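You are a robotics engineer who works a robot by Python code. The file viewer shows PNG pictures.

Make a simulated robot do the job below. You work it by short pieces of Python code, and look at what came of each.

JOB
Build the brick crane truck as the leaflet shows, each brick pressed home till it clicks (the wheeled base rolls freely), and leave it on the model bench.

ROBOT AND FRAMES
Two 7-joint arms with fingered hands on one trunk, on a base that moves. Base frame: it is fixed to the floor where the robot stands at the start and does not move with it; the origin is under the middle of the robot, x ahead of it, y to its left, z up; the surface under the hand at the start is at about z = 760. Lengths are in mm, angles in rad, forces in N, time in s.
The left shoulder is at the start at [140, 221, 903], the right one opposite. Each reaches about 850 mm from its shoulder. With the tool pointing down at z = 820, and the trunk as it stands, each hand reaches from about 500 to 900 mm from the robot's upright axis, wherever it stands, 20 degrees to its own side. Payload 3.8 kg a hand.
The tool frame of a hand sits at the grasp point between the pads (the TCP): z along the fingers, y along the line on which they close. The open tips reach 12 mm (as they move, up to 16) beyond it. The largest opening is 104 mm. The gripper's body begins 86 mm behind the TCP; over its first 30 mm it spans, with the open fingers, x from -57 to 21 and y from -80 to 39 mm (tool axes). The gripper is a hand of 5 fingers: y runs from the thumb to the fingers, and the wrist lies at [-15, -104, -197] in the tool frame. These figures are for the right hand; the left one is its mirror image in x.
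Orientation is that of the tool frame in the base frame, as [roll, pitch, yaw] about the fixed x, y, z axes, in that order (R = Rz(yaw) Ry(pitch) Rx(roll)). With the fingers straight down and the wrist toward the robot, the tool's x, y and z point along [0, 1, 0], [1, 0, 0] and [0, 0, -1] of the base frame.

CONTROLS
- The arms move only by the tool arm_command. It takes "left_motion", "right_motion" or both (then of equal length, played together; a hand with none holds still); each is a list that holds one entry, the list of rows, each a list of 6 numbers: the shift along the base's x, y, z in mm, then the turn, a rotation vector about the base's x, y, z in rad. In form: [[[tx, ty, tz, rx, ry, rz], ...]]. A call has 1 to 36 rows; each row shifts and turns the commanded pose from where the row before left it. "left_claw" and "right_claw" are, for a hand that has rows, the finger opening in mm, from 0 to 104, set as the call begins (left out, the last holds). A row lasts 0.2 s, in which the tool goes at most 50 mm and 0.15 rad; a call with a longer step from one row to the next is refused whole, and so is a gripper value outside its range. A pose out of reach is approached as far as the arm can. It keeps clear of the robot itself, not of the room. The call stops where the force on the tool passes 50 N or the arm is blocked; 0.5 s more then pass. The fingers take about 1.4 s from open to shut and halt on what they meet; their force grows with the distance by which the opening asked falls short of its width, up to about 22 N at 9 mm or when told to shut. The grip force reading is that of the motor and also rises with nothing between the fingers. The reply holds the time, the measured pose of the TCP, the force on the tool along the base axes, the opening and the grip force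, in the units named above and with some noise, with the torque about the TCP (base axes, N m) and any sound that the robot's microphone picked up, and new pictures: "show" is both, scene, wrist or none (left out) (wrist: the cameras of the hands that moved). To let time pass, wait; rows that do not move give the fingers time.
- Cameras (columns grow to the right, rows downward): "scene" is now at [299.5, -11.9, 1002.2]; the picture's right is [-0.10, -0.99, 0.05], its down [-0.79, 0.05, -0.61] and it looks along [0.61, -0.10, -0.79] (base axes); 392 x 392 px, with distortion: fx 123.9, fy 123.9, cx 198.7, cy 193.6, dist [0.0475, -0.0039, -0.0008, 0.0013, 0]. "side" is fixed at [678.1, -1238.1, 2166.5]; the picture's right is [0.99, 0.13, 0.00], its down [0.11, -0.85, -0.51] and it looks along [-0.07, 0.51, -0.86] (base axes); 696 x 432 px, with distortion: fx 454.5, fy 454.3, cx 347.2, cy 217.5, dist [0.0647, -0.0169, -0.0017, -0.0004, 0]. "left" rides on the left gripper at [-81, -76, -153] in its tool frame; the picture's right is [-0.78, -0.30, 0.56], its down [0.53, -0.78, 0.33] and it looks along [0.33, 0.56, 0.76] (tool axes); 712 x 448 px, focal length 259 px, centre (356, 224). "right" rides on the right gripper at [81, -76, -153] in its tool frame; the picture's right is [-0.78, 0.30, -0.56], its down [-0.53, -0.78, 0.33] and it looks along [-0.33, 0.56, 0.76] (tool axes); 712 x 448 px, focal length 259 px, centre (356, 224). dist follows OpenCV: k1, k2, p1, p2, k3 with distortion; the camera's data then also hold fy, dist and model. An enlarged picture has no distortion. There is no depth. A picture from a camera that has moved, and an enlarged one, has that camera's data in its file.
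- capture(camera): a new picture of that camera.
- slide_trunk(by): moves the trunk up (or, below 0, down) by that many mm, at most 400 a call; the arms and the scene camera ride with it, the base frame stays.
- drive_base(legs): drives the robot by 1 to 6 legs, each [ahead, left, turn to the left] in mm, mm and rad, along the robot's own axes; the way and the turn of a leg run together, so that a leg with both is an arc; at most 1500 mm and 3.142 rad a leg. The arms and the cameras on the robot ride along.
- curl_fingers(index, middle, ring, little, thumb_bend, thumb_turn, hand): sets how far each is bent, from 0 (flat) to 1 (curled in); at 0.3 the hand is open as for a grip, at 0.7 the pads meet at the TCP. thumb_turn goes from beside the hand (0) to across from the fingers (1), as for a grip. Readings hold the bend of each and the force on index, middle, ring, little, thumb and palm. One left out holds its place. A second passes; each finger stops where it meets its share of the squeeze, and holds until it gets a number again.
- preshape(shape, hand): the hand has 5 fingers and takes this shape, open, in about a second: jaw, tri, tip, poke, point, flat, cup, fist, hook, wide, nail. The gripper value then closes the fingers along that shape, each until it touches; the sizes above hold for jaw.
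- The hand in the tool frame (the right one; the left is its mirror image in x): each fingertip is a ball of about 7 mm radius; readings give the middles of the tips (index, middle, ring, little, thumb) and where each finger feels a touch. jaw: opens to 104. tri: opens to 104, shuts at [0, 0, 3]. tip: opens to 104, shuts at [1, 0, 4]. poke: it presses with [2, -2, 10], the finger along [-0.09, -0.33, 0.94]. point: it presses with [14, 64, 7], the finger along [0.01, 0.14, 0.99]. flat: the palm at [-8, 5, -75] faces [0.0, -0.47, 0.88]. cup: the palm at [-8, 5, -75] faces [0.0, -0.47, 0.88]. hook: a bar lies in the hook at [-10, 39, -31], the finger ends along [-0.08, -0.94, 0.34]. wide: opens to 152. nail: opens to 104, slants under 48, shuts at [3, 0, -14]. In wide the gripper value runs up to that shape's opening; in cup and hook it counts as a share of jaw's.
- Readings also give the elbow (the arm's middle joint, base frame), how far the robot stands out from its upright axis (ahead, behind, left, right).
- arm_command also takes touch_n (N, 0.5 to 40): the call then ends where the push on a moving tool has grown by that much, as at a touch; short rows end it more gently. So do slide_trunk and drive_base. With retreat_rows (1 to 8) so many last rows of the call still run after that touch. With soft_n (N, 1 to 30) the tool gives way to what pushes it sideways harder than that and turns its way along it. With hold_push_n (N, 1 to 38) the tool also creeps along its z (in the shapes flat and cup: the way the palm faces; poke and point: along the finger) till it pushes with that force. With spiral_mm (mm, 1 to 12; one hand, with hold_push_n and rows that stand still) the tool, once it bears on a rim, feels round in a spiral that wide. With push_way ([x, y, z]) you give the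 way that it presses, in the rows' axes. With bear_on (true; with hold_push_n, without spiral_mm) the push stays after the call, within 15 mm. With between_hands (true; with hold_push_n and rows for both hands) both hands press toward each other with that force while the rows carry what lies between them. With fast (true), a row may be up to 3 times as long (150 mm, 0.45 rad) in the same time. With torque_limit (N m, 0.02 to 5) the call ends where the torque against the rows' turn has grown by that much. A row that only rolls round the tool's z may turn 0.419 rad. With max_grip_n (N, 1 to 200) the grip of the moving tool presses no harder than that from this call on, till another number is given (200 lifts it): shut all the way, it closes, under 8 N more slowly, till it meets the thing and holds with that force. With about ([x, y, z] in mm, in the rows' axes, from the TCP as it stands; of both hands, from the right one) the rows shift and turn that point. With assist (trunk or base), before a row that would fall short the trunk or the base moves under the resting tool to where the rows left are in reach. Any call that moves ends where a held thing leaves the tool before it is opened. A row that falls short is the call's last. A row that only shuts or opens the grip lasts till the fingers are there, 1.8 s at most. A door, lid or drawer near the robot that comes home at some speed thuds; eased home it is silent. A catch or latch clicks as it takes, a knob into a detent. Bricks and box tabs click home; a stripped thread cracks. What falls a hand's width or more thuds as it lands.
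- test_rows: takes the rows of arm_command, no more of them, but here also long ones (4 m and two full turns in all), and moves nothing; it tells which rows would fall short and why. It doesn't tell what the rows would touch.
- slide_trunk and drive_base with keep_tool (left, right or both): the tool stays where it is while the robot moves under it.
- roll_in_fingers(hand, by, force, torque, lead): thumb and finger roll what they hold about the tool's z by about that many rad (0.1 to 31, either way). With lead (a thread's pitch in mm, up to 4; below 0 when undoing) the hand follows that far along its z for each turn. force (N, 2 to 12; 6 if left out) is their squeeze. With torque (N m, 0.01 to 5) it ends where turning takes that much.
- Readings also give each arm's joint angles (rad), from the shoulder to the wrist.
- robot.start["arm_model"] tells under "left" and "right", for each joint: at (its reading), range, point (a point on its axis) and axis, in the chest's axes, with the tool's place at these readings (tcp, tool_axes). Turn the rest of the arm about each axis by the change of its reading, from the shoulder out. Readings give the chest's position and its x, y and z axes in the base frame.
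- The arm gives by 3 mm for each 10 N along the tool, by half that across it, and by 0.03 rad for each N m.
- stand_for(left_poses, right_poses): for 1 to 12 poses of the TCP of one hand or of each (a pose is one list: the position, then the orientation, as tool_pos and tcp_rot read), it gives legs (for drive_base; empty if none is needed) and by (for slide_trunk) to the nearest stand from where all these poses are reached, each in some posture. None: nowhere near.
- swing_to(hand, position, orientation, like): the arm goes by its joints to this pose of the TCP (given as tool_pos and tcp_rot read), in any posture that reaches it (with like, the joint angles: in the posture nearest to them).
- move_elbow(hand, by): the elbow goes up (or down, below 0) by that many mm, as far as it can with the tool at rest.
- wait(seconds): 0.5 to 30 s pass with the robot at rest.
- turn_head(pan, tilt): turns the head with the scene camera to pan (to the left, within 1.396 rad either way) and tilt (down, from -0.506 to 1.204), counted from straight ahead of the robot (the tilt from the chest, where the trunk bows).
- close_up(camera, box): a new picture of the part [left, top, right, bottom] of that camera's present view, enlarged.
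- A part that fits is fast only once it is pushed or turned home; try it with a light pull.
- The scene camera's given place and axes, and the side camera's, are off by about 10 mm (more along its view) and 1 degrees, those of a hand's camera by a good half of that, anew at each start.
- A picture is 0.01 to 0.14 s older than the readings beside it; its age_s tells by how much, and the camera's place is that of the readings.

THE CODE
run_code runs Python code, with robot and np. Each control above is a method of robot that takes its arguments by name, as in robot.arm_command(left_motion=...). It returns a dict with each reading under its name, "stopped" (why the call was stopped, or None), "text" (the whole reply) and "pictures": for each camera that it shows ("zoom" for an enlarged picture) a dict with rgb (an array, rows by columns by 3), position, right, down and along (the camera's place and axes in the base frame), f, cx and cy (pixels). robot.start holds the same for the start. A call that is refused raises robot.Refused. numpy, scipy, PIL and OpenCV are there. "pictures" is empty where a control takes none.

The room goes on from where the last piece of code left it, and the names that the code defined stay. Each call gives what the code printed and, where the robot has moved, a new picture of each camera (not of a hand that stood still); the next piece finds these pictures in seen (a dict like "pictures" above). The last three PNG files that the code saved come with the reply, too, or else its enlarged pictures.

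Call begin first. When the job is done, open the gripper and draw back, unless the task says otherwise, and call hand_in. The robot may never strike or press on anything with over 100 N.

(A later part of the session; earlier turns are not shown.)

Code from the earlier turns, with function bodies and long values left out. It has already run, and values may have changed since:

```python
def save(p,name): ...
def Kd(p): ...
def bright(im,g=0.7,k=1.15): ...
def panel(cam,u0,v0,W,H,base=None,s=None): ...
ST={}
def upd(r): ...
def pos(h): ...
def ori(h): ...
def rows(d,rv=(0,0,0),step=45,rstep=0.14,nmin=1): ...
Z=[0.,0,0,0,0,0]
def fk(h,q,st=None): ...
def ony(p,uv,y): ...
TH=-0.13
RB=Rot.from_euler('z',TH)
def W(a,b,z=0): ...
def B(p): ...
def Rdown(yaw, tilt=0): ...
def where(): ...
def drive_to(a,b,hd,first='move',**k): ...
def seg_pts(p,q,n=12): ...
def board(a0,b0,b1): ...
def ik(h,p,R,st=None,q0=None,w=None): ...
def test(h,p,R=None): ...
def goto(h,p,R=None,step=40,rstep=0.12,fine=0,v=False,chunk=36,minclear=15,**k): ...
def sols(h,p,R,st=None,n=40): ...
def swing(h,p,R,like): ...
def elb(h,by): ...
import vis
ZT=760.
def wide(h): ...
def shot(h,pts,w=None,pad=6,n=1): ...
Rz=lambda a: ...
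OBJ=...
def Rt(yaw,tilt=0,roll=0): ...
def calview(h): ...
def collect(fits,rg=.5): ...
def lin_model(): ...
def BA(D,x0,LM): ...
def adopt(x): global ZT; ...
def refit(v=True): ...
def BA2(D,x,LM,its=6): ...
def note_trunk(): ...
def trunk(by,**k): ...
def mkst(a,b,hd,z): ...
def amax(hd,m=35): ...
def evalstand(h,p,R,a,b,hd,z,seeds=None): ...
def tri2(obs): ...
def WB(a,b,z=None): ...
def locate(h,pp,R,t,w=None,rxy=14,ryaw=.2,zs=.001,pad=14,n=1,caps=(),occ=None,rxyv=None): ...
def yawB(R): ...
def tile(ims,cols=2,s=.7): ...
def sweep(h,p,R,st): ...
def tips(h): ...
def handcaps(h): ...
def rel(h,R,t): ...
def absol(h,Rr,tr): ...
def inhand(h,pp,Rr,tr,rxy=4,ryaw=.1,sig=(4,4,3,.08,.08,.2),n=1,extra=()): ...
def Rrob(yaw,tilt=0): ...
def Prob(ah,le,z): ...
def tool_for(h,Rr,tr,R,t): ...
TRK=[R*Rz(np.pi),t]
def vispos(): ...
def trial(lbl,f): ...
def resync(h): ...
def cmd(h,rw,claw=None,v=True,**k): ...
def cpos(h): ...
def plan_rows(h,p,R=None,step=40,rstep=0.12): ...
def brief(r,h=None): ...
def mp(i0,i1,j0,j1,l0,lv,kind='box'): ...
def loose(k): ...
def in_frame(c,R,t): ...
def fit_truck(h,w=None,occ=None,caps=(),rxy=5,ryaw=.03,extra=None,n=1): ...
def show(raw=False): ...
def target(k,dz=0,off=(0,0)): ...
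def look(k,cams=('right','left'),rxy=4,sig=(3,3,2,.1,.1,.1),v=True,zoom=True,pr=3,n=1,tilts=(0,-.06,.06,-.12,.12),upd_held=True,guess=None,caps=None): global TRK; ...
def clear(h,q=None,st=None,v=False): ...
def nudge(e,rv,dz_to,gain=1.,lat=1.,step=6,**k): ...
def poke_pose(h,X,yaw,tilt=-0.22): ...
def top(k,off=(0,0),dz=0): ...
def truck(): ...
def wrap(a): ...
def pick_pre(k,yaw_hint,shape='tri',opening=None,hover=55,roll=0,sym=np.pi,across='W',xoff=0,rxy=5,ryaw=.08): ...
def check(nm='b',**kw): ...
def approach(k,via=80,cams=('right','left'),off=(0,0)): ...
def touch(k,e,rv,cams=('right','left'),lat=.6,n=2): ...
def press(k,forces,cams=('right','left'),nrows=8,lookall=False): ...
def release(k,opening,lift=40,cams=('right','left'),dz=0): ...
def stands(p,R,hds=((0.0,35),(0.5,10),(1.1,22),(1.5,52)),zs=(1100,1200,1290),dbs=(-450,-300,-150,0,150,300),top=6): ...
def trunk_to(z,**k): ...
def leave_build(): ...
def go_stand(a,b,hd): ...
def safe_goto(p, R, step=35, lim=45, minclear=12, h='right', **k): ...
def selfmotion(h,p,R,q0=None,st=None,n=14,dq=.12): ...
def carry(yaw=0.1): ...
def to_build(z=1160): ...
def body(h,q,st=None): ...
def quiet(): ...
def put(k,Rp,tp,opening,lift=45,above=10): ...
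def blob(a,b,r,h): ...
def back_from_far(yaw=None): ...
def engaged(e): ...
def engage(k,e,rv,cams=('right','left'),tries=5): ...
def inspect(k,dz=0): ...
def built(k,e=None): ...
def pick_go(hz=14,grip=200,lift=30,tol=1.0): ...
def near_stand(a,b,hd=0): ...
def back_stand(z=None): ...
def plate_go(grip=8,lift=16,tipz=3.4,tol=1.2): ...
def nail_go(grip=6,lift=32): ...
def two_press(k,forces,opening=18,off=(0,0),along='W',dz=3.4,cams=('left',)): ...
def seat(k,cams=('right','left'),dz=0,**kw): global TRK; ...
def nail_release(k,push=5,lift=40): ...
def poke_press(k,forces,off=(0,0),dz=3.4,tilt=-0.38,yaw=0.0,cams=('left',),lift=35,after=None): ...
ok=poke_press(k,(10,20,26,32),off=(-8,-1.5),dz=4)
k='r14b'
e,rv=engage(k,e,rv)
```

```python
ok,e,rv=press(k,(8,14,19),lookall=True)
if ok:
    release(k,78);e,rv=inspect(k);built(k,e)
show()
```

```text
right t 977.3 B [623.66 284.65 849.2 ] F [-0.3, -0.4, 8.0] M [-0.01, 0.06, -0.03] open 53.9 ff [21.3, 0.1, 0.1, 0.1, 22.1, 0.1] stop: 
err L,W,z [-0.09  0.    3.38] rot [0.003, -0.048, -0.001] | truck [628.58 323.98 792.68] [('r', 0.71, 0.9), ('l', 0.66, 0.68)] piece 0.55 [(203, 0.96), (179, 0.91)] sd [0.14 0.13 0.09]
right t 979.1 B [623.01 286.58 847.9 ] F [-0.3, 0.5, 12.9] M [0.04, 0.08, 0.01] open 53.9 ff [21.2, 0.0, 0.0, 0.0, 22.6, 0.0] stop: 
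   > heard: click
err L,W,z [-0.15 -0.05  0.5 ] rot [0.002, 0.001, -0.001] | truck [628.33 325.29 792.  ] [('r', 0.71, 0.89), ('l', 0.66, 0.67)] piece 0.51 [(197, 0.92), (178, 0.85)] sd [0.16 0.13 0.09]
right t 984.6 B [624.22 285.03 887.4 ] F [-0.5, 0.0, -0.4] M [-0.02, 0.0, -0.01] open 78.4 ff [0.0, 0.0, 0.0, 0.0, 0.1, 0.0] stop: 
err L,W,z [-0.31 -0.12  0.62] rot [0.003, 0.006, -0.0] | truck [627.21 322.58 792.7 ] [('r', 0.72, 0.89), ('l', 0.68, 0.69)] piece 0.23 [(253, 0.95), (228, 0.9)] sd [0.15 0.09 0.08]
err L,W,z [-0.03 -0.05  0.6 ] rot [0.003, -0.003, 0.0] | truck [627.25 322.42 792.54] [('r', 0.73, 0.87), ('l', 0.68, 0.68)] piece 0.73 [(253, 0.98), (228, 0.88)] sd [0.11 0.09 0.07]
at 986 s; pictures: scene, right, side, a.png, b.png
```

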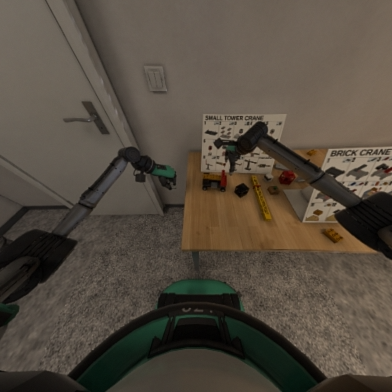

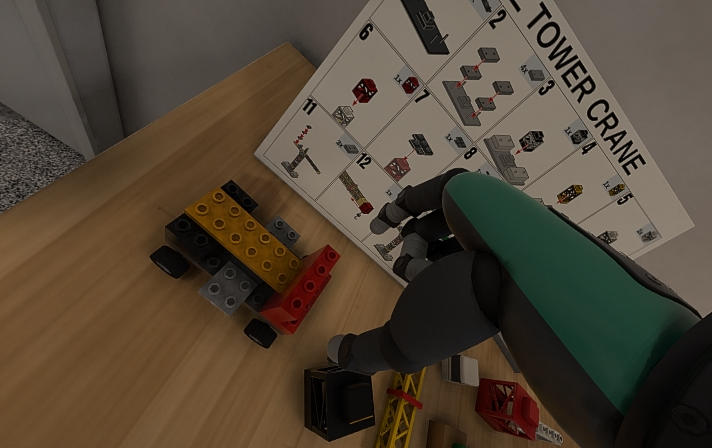

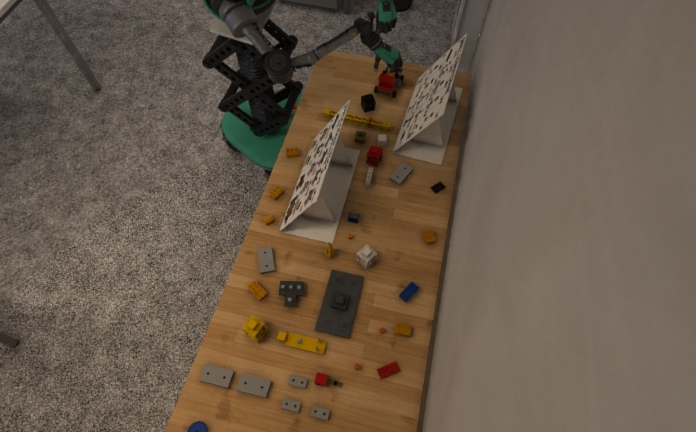

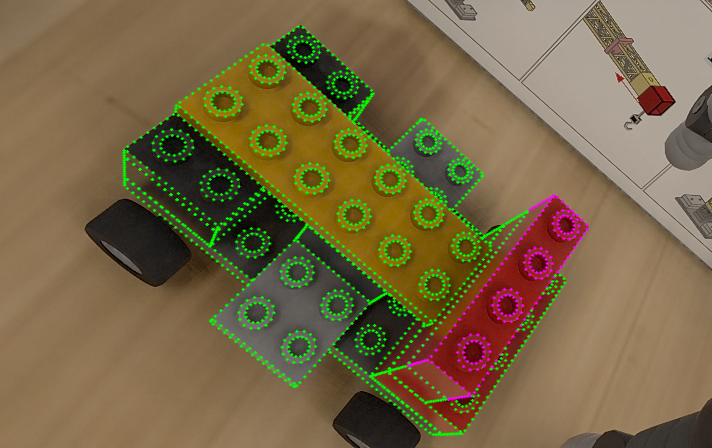

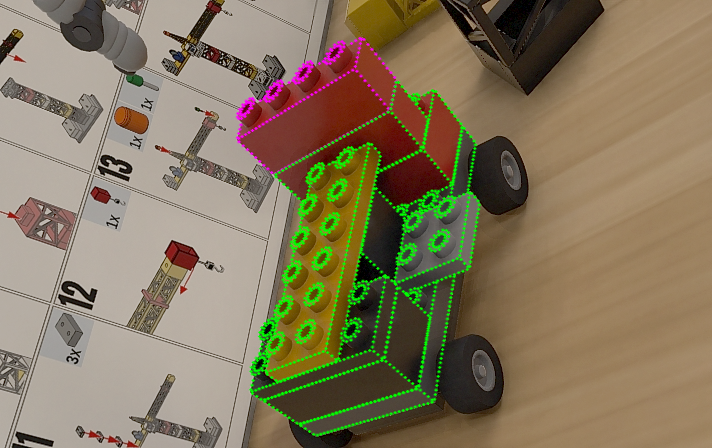

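```python
import inspect as _insp
names=[n for n,v in globals().items() if callable(v) and getattr(v,'__module__',None) in (None,'__main__','builtins',__name__) and hasattr(v,'__code__')]
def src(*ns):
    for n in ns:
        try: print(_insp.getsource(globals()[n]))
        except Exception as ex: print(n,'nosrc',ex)
print(names)
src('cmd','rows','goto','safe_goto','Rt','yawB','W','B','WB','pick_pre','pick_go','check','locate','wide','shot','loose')
```

```text
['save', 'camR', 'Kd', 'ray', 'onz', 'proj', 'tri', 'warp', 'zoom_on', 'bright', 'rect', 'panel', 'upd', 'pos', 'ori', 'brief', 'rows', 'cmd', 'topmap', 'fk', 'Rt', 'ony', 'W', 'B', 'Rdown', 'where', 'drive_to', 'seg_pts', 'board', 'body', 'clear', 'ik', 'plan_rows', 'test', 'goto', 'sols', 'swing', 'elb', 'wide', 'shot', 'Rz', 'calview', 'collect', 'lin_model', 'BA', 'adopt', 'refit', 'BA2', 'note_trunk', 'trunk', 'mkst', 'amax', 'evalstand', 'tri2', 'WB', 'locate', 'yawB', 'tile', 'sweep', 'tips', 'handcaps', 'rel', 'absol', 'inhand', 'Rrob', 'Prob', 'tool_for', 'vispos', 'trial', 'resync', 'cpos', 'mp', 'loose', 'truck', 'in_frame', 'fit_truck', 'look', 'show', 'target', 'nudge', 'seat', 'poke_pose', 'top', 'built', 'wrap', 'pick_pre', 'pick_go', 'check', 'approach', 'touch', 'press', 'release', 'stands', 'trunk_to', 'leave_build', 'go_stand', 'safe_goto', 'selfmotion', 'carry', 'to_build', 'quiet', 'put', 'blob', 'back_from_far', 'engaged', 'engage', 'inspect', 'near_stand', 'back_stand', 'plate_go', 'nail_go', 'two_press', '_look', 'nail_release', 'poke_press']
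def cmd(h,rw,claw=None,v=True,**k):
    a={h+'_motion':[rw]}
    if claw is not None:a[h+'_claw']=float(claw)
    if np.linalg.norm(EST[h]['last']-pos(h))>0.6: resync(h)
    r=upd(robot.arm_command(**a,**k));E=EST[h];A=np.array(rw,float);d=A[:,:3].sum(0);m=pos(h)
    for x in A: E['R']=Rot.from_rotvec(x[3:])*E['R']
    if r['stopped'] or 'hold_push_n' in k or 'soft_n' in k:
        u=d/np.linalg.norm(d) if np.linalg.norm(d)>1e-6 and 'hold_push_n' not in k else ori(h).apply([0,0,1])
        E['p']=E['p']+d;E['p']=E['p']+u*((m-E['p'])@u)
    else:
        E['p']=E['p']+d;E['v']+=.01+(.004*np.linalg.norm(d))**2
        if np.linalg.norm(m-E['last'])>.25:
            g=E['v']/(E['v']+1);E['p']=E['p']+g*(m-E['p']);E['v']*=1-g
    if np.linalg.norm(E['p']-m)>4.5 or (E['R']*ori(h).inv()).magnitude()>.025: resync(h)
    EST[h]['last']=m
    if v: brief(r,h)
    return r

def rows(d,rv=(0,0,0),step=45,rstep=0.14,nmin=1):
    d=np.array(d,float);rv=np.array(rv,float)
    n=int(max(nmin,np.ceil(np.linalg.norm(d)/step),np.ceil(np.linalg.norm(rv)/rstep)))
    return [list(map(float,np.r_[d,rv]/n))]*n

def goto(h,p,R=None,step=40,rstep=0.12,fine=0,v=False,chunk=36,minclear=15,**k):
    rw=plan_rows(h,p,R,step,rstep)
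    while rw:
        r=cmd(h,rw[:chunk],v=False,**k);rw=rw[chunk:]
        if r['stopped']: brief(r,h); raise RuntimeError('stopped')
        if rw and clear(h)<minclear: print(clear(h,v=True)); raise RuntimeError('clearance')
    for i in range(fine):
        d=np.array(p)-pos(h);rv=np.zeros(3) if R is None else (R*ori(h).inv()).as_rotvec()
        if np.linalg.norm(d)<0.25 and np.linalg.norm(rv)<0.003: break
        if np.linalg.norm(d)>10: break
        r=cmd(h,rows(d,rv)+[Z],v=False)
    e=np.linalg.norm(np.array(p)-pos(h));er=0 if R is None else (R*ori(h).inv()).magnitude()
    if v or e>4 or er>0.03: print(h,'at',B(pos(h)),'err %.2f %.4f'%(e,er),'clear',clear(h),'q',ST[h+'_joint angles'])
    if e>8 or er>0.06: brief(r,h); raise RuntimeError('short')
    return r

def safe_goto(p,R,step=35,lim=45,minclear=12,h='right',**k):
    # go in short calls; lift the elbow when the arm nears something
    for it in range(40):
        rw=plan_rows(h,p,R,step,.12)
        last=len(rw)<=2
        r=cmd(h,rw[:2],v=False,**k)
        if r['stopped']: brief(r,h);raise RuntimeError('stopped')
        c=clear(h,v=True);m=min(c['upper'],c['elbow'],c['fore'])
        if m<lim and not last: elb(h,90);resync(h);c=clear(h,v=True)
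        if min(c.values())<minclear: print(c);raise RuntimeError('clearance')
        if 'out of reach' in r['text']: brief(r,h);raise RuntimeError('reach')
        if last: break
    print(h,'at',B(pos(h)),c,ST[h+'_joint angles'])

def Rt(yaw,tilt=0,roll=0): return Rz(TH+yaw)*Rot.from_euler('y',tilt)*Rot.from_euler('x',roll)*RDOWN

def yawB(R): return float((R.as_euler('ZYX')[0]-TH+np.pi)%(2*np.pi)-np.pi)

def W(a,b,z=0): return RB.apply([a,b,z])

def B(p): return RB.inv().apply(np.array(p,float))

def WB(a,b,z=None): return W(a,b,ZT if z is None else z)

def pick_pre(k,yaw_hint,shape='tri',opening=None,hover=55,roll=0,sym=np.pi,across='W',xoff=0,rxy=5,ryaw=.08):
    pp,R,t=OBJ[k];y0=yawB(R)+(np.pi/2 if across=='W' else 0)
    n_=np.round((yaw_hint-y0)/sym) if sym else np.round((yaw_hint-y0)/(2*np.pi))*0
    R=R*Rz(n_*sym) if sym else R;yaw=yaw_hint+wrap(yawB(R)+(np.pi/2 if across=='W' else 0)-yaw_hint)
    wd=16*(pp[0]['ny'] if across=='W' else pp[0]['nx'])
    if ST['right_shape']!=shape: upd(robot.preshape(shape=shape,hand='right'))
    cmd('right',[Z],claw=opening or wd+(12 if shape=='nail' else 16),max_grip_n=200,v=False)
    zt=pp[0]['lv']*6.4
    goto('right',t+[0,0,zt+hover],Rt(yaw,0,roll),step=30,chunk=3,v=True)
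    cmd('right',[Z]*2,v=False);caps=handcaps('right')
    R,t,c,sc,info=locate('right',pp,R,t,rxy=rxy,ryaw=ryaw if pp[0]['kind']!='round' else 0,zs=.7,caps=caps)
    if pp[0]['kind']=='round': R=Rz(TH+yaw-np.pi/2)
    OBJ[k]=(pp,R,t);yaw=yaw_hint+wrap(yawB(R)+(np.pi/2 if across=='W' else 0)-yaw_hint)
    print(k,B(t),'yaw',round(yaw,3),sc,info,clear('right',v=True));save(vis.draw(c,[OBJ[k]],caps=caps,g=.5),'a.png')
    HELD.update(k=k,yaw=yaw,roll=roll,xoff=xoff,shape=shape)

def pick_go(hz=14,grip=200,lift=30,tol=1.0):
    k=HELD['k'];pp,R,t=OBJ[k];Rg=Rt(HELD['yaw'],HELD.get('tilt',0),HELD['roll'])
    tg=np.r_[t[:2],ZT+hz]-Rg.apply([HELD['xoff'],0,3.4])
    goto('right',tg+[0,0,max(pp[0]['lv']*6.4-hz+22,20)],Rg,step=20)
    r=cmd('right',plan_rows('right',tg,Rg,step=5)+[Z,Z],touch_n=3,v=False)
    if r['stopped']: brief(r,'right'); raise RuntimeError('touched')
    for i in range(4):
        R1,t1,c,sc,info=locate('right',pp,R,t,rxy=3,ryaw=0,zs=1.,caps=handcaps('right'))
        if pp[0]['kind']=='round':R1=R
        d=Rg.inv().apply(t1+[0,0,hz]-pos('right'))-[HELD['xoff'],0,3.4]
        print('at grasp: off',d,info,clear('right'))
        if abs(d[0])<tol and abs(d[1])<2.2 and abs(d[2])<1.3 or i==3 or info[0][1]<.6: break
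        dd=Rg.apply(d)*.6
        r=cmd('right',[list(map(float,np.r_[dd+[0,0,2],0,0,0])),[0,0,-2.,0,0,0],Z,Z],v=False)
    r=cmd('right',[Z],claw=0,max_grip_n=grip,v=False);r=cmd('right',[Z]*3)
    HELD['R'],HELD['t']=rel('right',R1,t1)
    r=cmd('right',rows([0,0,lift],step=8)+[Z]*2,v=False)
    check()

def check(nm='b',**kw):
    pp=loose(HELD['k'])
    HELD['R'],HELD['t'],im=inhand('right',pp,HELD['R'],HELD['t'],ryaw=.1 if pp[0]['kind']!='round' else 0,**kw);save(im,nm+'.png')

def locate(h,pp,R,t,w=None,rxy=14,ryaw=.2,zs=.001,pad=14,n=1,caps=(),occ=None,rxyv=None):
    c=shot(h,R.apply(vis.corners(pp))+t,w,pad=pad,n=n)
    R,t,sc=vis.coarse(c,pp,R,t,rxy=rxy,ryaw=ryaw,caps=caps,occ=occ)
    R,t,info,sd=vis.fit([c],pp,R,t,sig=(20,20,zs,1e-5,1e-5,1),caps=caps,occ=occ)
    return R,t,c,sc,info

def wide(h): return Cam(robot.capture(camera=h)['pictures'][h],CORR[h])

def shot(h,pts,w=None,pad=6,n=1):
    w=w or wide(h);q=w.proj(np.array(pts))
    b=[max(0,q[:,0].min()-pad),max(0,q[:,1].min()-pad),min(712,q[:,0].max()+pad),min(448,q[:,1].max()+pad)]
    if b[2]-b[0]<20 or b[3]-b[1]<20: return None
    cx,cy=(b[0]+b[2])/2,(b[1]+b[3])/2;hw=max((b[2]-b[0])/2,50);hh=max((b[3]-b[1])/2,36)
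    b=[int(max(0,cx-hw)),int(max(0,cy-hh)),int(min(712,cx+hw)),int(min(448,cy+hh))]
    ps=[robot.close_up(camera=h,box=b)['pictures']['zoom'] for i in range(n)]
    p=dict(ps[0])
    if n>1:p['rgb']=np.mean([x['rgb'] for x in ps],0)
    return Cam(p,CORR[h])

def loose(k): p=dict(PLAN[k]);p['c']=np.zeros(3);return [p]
at 986 s; pictures: none, as the robot has not moved
```

```python
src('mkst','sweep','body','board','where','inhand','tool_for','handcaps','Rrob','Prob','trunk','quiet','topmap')
s=robot.capture(camera='side')['pictures']['side']
z=robot.close_up(camera='side',box=[180,110,520,320])['pictures']['zoom']
save(z['rgb'],'a.png');save(s['rgb'],'b.png')
save(robot.capture(camera='left')['pictures']['left']['rgb'],'c.png')
print({k:(np.round(B(v[2]),1),round(yawB(v[1]),3)) for k,v in OBJ.items()})
```

```text
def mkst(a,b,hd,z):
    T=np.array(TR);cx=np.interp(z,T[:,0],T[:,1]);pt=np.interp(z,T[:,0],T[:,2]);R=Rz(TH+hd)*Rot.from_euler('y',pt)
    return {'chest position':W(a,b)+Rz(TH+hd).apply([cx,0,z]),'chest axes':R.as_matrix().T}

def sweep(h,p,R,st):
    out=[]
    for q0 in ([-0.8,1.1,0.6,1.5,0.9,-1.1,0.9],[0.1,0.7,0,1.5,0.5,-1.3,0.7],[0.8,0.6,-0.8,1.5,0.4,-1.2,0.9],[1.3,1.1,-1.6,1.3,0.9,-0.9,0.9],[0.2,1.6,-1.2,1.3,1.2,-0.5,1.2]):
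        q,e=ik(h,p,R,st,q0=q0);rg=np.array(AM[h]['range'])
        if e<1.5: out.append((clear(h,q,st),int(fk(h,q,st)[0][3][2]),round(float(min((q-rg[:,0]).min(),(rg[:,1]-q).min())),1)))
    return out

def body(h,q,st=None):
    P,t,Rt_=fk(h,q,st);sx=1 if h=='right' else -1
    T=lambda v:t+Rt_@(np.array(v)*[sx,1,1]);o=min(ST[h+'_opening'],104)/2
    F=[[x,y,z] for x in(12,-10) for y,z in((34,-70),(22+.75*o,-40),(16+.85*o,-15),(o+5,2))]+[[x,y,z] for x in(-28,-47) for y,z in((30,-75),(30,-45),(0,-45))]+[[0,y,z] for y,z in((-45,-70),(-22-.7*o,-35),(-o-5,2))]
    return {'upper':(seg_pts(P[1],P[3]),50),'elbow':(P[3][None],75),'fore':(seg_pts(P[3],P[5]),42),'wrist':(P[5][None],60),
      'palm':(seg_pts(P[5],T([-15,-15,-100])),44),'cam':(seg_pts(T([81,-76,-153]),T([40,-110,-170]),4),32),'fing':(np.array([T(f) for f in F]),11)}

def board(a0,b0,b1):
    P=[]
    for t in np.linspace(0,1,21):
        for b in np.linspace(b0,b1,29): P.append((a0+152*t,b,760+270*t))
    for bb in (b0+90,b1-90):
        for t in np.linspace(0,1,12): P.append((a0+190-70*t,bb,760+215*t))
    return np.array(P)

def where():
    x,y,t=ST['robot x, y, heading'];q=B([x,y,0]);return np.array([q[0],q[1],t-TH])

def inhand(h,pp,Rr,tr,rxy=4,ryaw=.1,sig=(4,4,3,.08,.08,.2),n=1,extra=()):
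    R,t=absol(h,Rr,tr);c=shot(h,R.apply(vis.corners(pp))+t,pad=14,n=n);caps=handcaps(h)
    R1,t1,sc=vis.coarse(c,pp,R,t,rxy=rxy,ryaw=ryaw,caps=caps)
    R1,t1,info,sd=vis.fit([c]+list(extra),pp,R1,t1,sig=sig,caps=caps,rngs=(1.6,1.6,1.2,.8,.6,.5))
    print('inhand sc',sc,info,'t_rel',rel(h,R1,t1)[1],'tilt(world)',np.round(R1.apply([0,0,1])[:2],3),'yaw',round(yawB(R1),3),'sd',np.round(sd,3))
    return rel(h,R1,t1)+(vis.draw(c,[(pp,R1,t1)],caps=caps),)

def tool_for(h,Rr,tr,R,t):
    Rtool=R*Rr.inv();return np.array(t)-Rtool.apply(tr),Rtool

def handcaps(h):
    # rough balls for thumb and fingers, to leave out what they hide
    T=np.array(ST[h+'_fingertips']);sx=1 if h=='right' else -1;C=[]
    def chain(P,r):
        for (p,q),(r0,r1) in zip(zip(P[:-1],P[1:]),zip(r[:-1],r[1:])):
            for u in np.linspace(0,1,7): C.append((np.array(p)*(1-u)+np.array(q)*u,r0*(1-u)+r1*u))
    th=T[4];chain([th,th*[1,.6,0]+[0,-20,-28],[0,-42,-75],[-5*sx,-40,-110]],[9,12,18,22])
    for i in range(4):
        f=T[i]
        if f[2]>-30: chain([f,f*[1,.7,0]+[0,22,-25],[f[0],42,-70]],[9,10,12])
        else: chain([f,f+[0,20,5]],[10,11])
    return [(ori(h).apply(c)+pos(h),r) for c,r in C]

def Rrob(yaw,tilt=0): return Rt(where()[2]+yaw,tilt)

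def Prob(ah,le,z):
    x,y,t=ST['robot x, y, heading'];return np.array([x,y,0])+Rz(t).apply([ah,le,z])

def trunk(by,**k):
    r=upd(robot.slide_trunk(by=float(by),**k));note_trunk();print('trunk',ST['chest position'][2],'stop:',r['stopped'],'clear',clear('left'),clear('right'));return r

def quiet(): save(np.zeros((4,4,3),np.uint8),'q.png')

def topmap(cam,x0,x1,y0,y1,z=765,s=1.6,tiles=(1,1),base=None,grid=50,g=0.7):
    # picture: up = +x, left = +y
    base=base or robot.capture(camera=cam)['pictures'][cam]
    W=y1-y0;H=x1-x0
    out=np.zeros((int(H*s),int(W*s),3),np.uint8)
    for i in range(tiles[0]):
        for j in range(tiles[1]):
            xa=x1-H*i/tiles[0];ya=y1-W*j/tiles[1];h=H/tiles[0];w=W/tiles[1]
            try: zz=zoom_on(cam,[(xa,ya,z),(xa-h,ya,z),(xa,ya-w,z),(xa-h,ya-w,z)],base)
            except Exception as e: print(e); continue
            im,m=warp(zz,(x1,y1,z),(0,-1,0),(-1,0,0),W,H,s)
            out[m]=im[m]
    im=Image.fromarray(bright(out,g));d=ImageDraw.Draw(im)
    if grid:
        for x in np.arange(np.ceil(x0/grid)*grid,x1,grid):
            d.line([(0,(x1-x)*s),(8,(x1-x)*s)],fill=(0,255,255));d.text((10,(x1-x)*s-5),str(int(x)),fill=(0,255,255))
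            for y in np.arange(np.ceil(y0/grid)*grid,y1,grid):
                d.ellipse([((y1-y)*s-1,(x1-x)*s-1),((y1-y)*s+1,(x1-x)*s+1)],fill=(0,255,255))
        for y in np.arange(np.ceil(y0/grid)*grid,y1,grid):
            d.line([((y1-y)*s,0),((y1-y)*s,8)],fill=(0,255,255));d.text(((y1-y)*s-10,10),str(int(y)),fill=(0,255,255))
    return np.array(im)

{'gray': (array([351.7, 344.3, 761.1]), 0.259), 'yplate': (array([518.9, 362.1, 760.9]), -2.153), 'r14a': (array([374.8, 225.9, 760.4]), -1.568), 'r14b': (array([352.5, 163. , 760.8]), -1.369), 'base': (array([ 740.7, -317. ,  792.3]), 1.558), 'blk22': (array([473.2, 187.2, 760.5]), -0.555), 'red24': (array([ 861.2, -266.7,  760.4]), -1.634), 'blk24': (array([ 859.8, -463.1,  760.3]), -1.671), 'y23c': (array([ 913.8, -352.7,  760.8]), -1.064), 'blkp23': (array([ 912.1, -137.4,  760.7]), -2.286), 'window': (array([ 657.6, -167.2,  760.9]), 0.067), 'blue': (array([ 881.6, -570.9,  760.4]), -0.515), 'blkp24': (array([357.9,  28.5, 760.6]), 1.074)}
at 986 s; pictures: a.png, b.png, c.png
```

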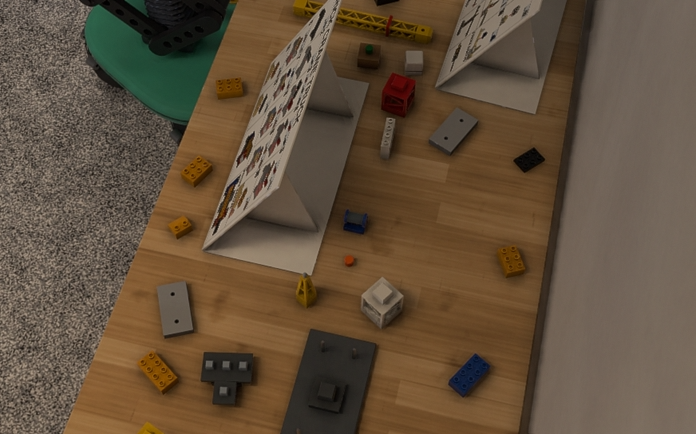

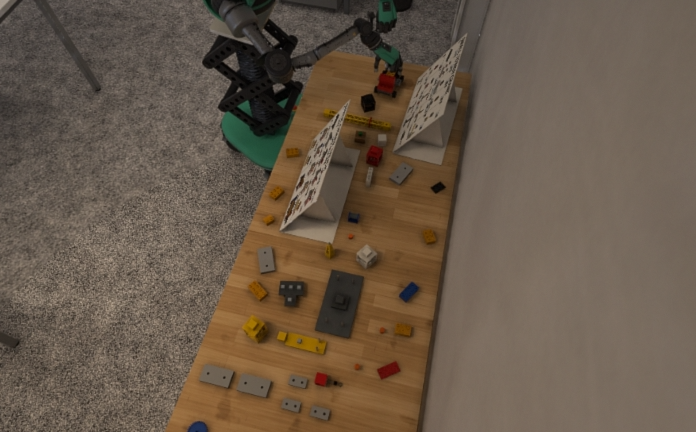

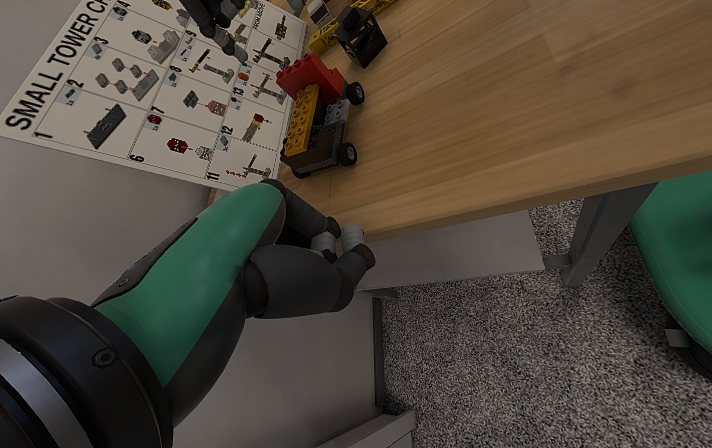

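```python
leave_build()
go_stand(-140,-520,0)
trunk_to(1170)
print(B(pos('right')),B(pos('left')),clear('right',v=True),clear('left',v=True))
OBJ['y24']=(loose('y24'),Rz(TH+0.9-np.pi/2),W(408,-693,ZT))
goto('right',W(400,-693,900),Rt(0.8),step=30,chunk=3,v=True)
cmd('right',[Z]*2,v=False)
pp,R,t=OBJ['y24']
R,t,c,sc,info=locate('right',pp,R,t,rxy=20,ryaw=.3,zs=.7,pad=30,caps=handcaps('right'))
OBJ['y24']=(pp,R,t);print(B(t),yawB(R)+np.pi/2,sc,info);save(vis.draw(c,[OBJ['y24']],g=.5),'a.png')
```

```text
trunk 1367.3 stop: None clear 502 279
travel [ 492.44  240.77 1148.4 ] [0.763, 0.789, -0.689, 2.03, 0.705, -1.517, 0.714] [ 180.65   -7.14 1223.5 ] [  71.55  878.29 1215.6 ]
drive -> [-60.93 409.76   0.  ] stop: None []
drive -> [-142.55 -516.44   -0.  ] stop: None []
trunk 1166.7 stop: None clear 180 147
[ 348.1  -683.14  955.7 ] [ 286.48 -211.85  964.1 ] {'upper': 346, 'elbow': 321, 'fore': 306, 'wrist': 298, 'palm': 211, 'cam': 281, 'fing': 147} {'upper': 479, 'elbow': 454, 'fore': 343, 'wrist': 325, 'palm': 216, 'cam': 306, 'fing': 180}
right at [ 401.11 -694.46  898.7 ] err 2.25 0.0066 clear 93 q [0.749, 0.716, -0.494, 1.763, 1.093, -1.328, -0.255]
[ 407.89 -687.74  760.43] 1.0059497398628414 0.66 [(389, 0.9)]
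at 1008 s; pictures: scene, right, left, side, a.png
```

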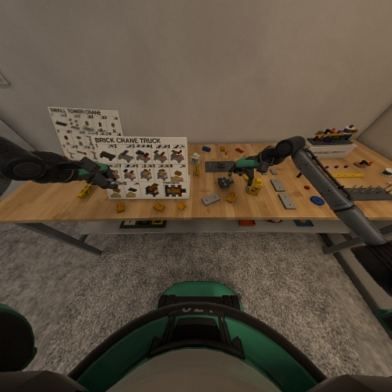

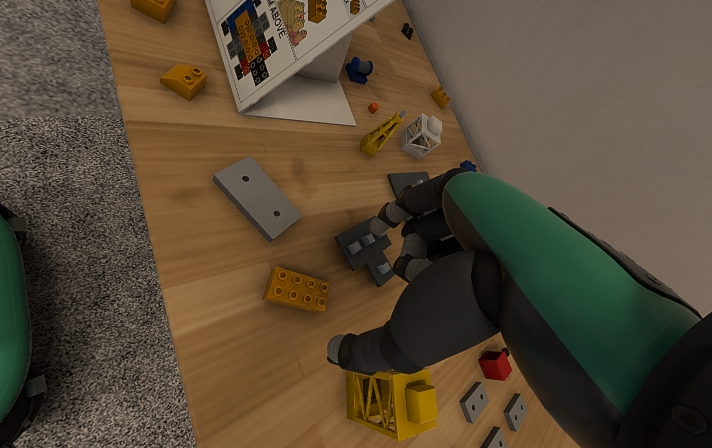

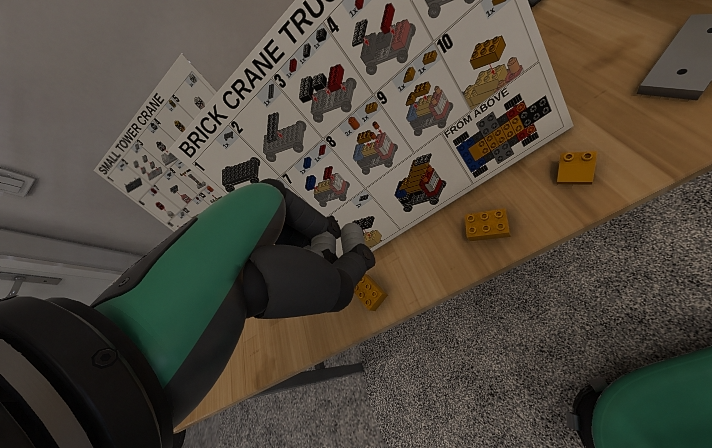

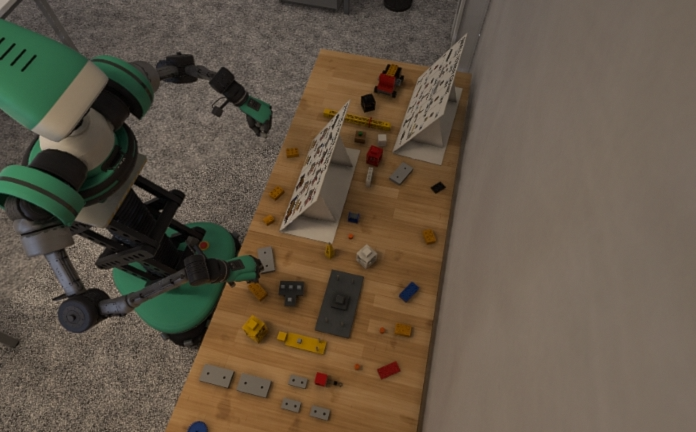

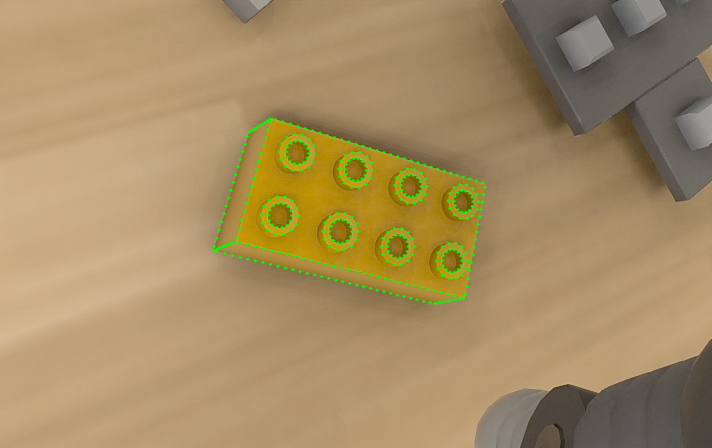

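```python
goto('left',W(250,-330,930),Rt(-0.5),step=30,chunk=3,v=True)
cmd('left',[Z]*2,v=False)
w=wide('left')
P=lambda u,v: W(400+155*v,-42-420*u,760+265*v)
def leaf(u0,u1,v0,v1,s=4.):
    c=shot('left',[P(u0,v0),P(u1,v0),P(u0,v1),P(u1,v1)],w,pad=3,n=2)
    Wd=int(420*(u1-u0)*s);H=int(307*(v1-v0)*s)
    uu,vv=np.meshgrid(np.linspace(u0,u1,Wd),np.linspace(v1,v0,H))
    X=RB.apply(np.c_[(400+155*vv).ravel(),(-42-420*uu).ravel(),(760+265*vv).ravel()])
    q=c.proj(X).astype(np.float32)
    import cv2
    return cv2.remap(c.rgb.astype(np.uint8),q[:,0].reshape(H,Wd),q[:,1].reshape(H,Wd),cv2.INTER_CUBIC)
save(bright(leaf(-.02,.52,.0,.62,4)),'a.png');save(bright(leaf(.48,1.02,.0,.62,4)),'b.png')
```

```text
left at [ 249.13 -330.39  930.2 ] err 0.97 0.0034 clear 184 q [0.215, 0.974, -0.127, 2.468, 0.934, -1.407, 0.339]
at 1011 s; pictures: scene, left, side, a.png, b.png
```

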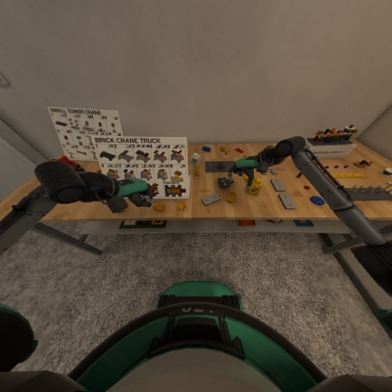

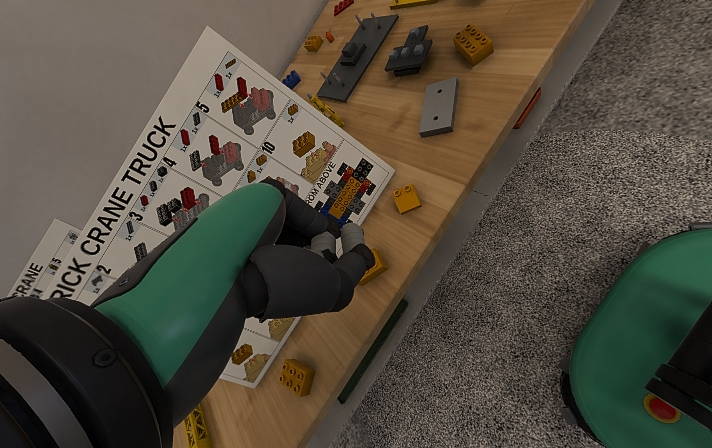

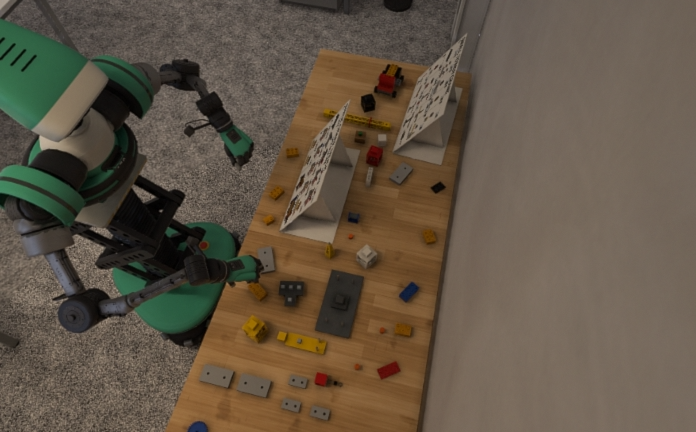

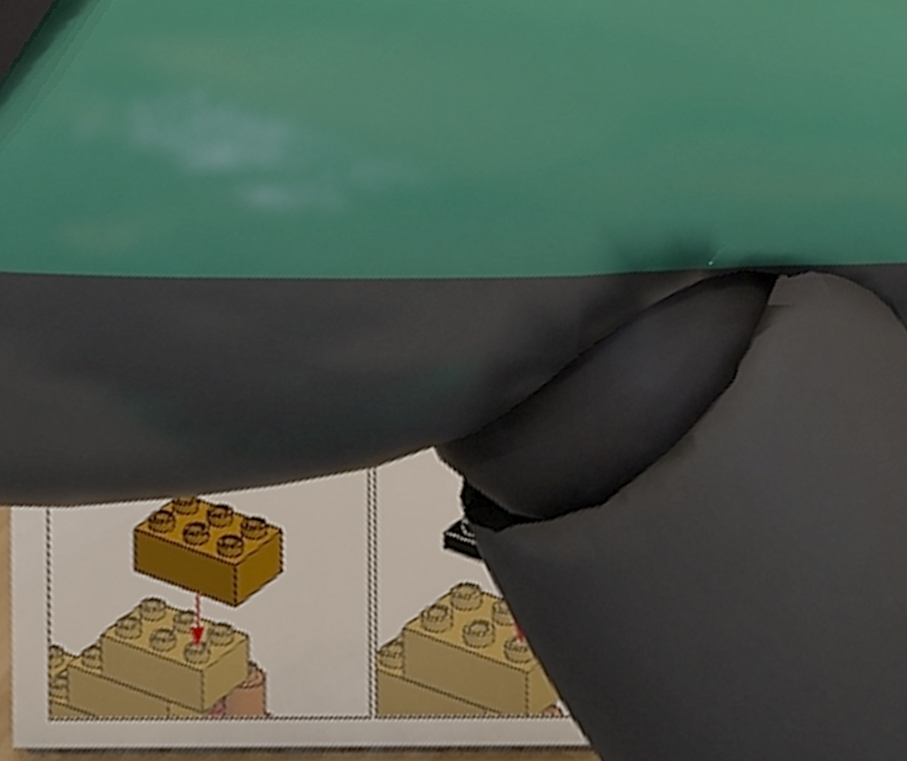

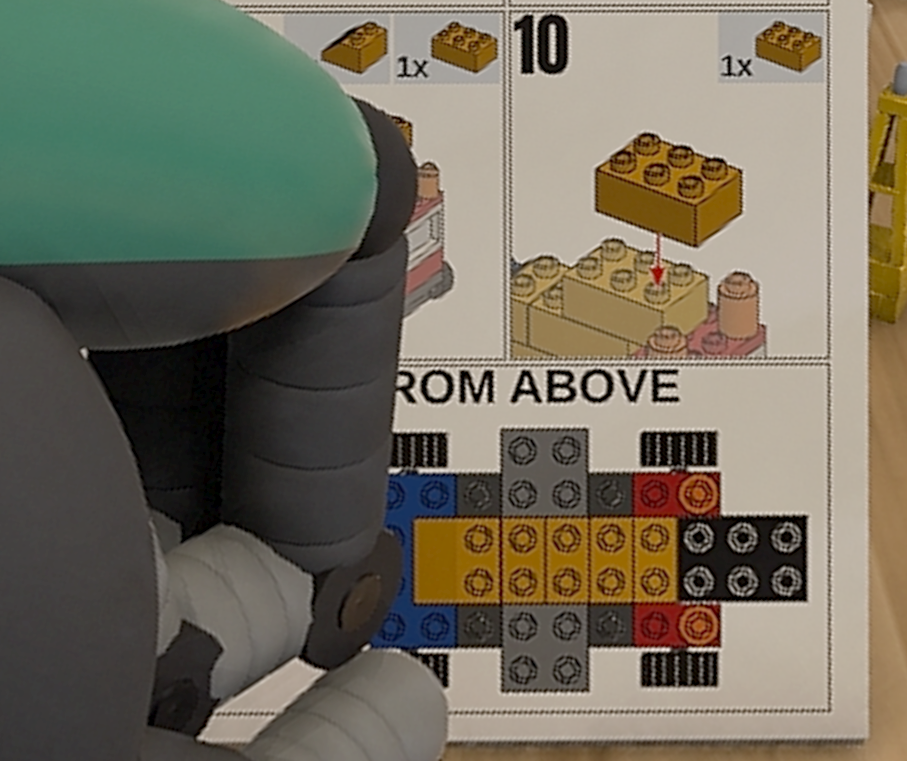

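```python
goto('left',W(320,-70,900),Rt(0.0),step=30,chunk=3,v=True)
cmd('left',[Z]*2,v=False)
w=wide('left')
save(bright(leaf(-.02,.42,.0,.62,5)),'a.png');save(bright(leaf(.38,.82,.0,.62,5)),'b.png')
```

```text
left at [319.27 -68.49 898.8 ] err 2.06 0.0067 clear 121 q [-0.091, 0.986, 0.403, 1.951, 1.0, -1.25, 0.108]
at 1016 s; pictures: scene, left, side, a.png, b.png
```

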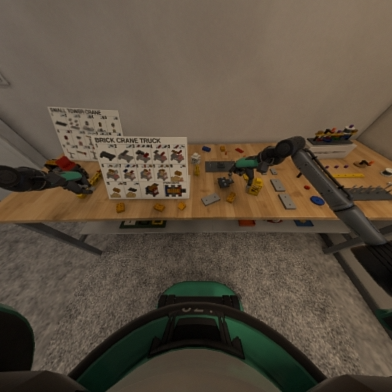

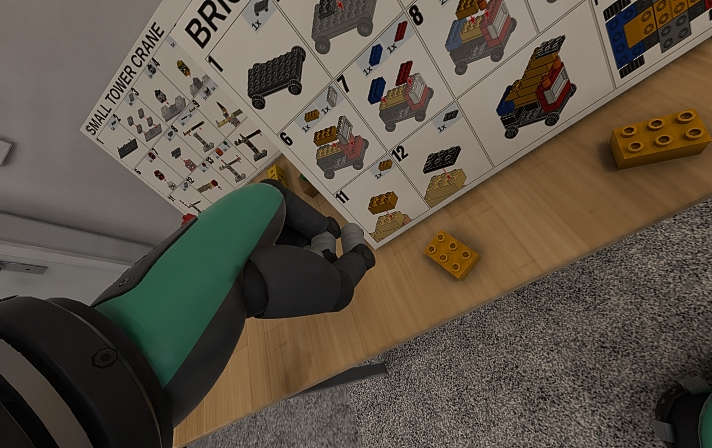

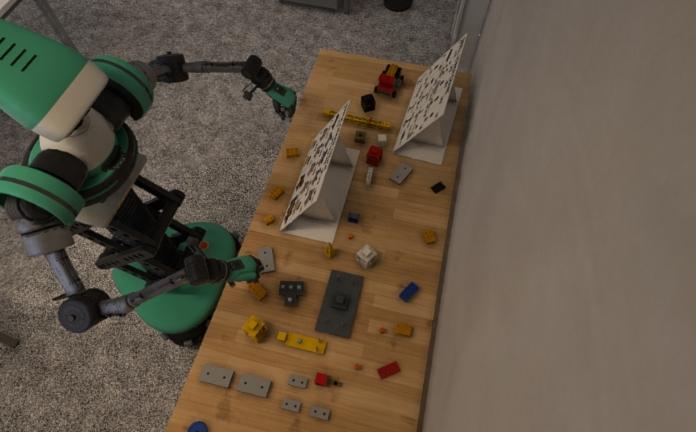

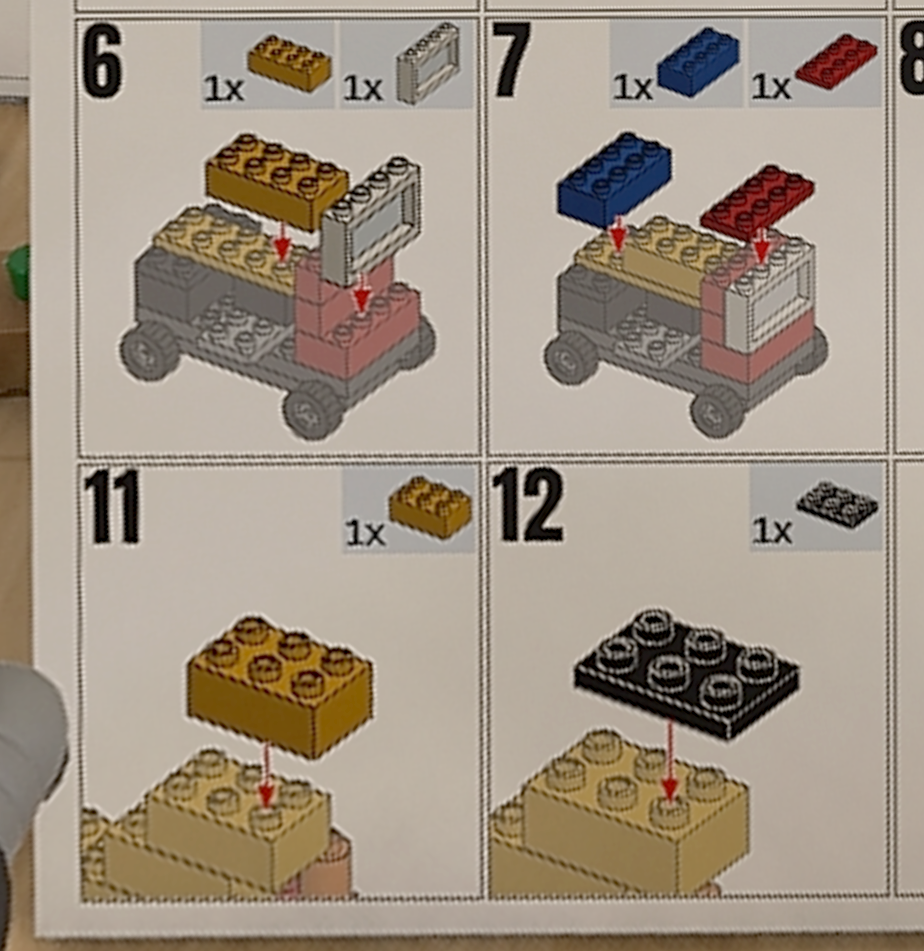

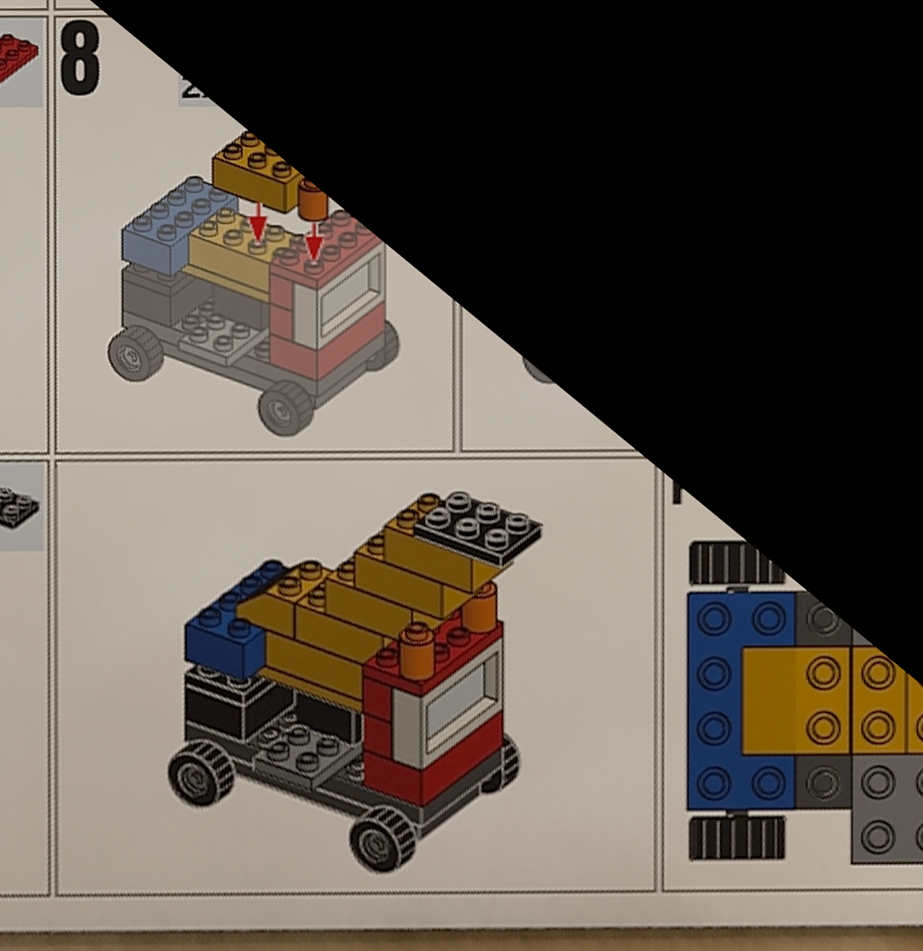

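```python
for k,(a,b,y) in {'y23a':(337,-122,-1.19),'y23b':(335,-318,1.08)}.items():
    try:
        pp=loose(k);R,t,c,sc,info=locate('left',pp,Rz(TH+y-np.pi/2),W(a,b,ZT),rxy=20,ryaw=.3,zs=.001,pad=30)
        OBJ[k]=(pp,R,t);print(k,B(t),wrap(yawB(R)+np.pi/2),sc,info)
    except Exception as ex: print(k,ex)
goto('left',Prob(430,300,950),Rrob(0),chunk=4)
pick_pre('y24',1.0,'tri')
pick_go(hz=14)
```

```text
y23a [ 342.17 -124.2   760.84] -1.1704779390317355 0.73 [(282, 0.82)]
y23b [ 339.63 -304.71  760.84] 1.1423042835554842 0.51 [(309, 0.58)]
right at [ 408.19 -687.69  832.7 ] err 1.95 0.0084 clear 69 q [0.73, 0.649, -0.548, 1.569, 1.183, -1.255, -0.583]
y24 [ 406.82 -687.25  760.18] yaw 1.008 0.67 [(351, 0.93)] {'upper': 331, 'elbow': 306, 'fore': 161, 'wrist': 143, 'palm': 82, 'cam': 158, 'fing': 69}
at grasp: off [-0.88 -1.2   0.78] [(333, 0.96)] 45
right t 1026.3 B [ 406.28 -687.74  779.1 ] F [-0.5, 0.1, -0.7] M [0.01, -0.01, -0.02] open 22.9 ff [10.8, 11.3, 0.0, 0.0, 22.2, 0.0] stop: 
inhand sc 0.64 [(292, 0.93)] t_rel [-0.98 -0.66 17.51] tilt(world) [-0.    0.01] yaw -0.573 sd [0.37 0.17 0.4  0.01 0.01 0.  ]
at 1028 s; pictures: scene, right, left, side, a.png, b.png
```

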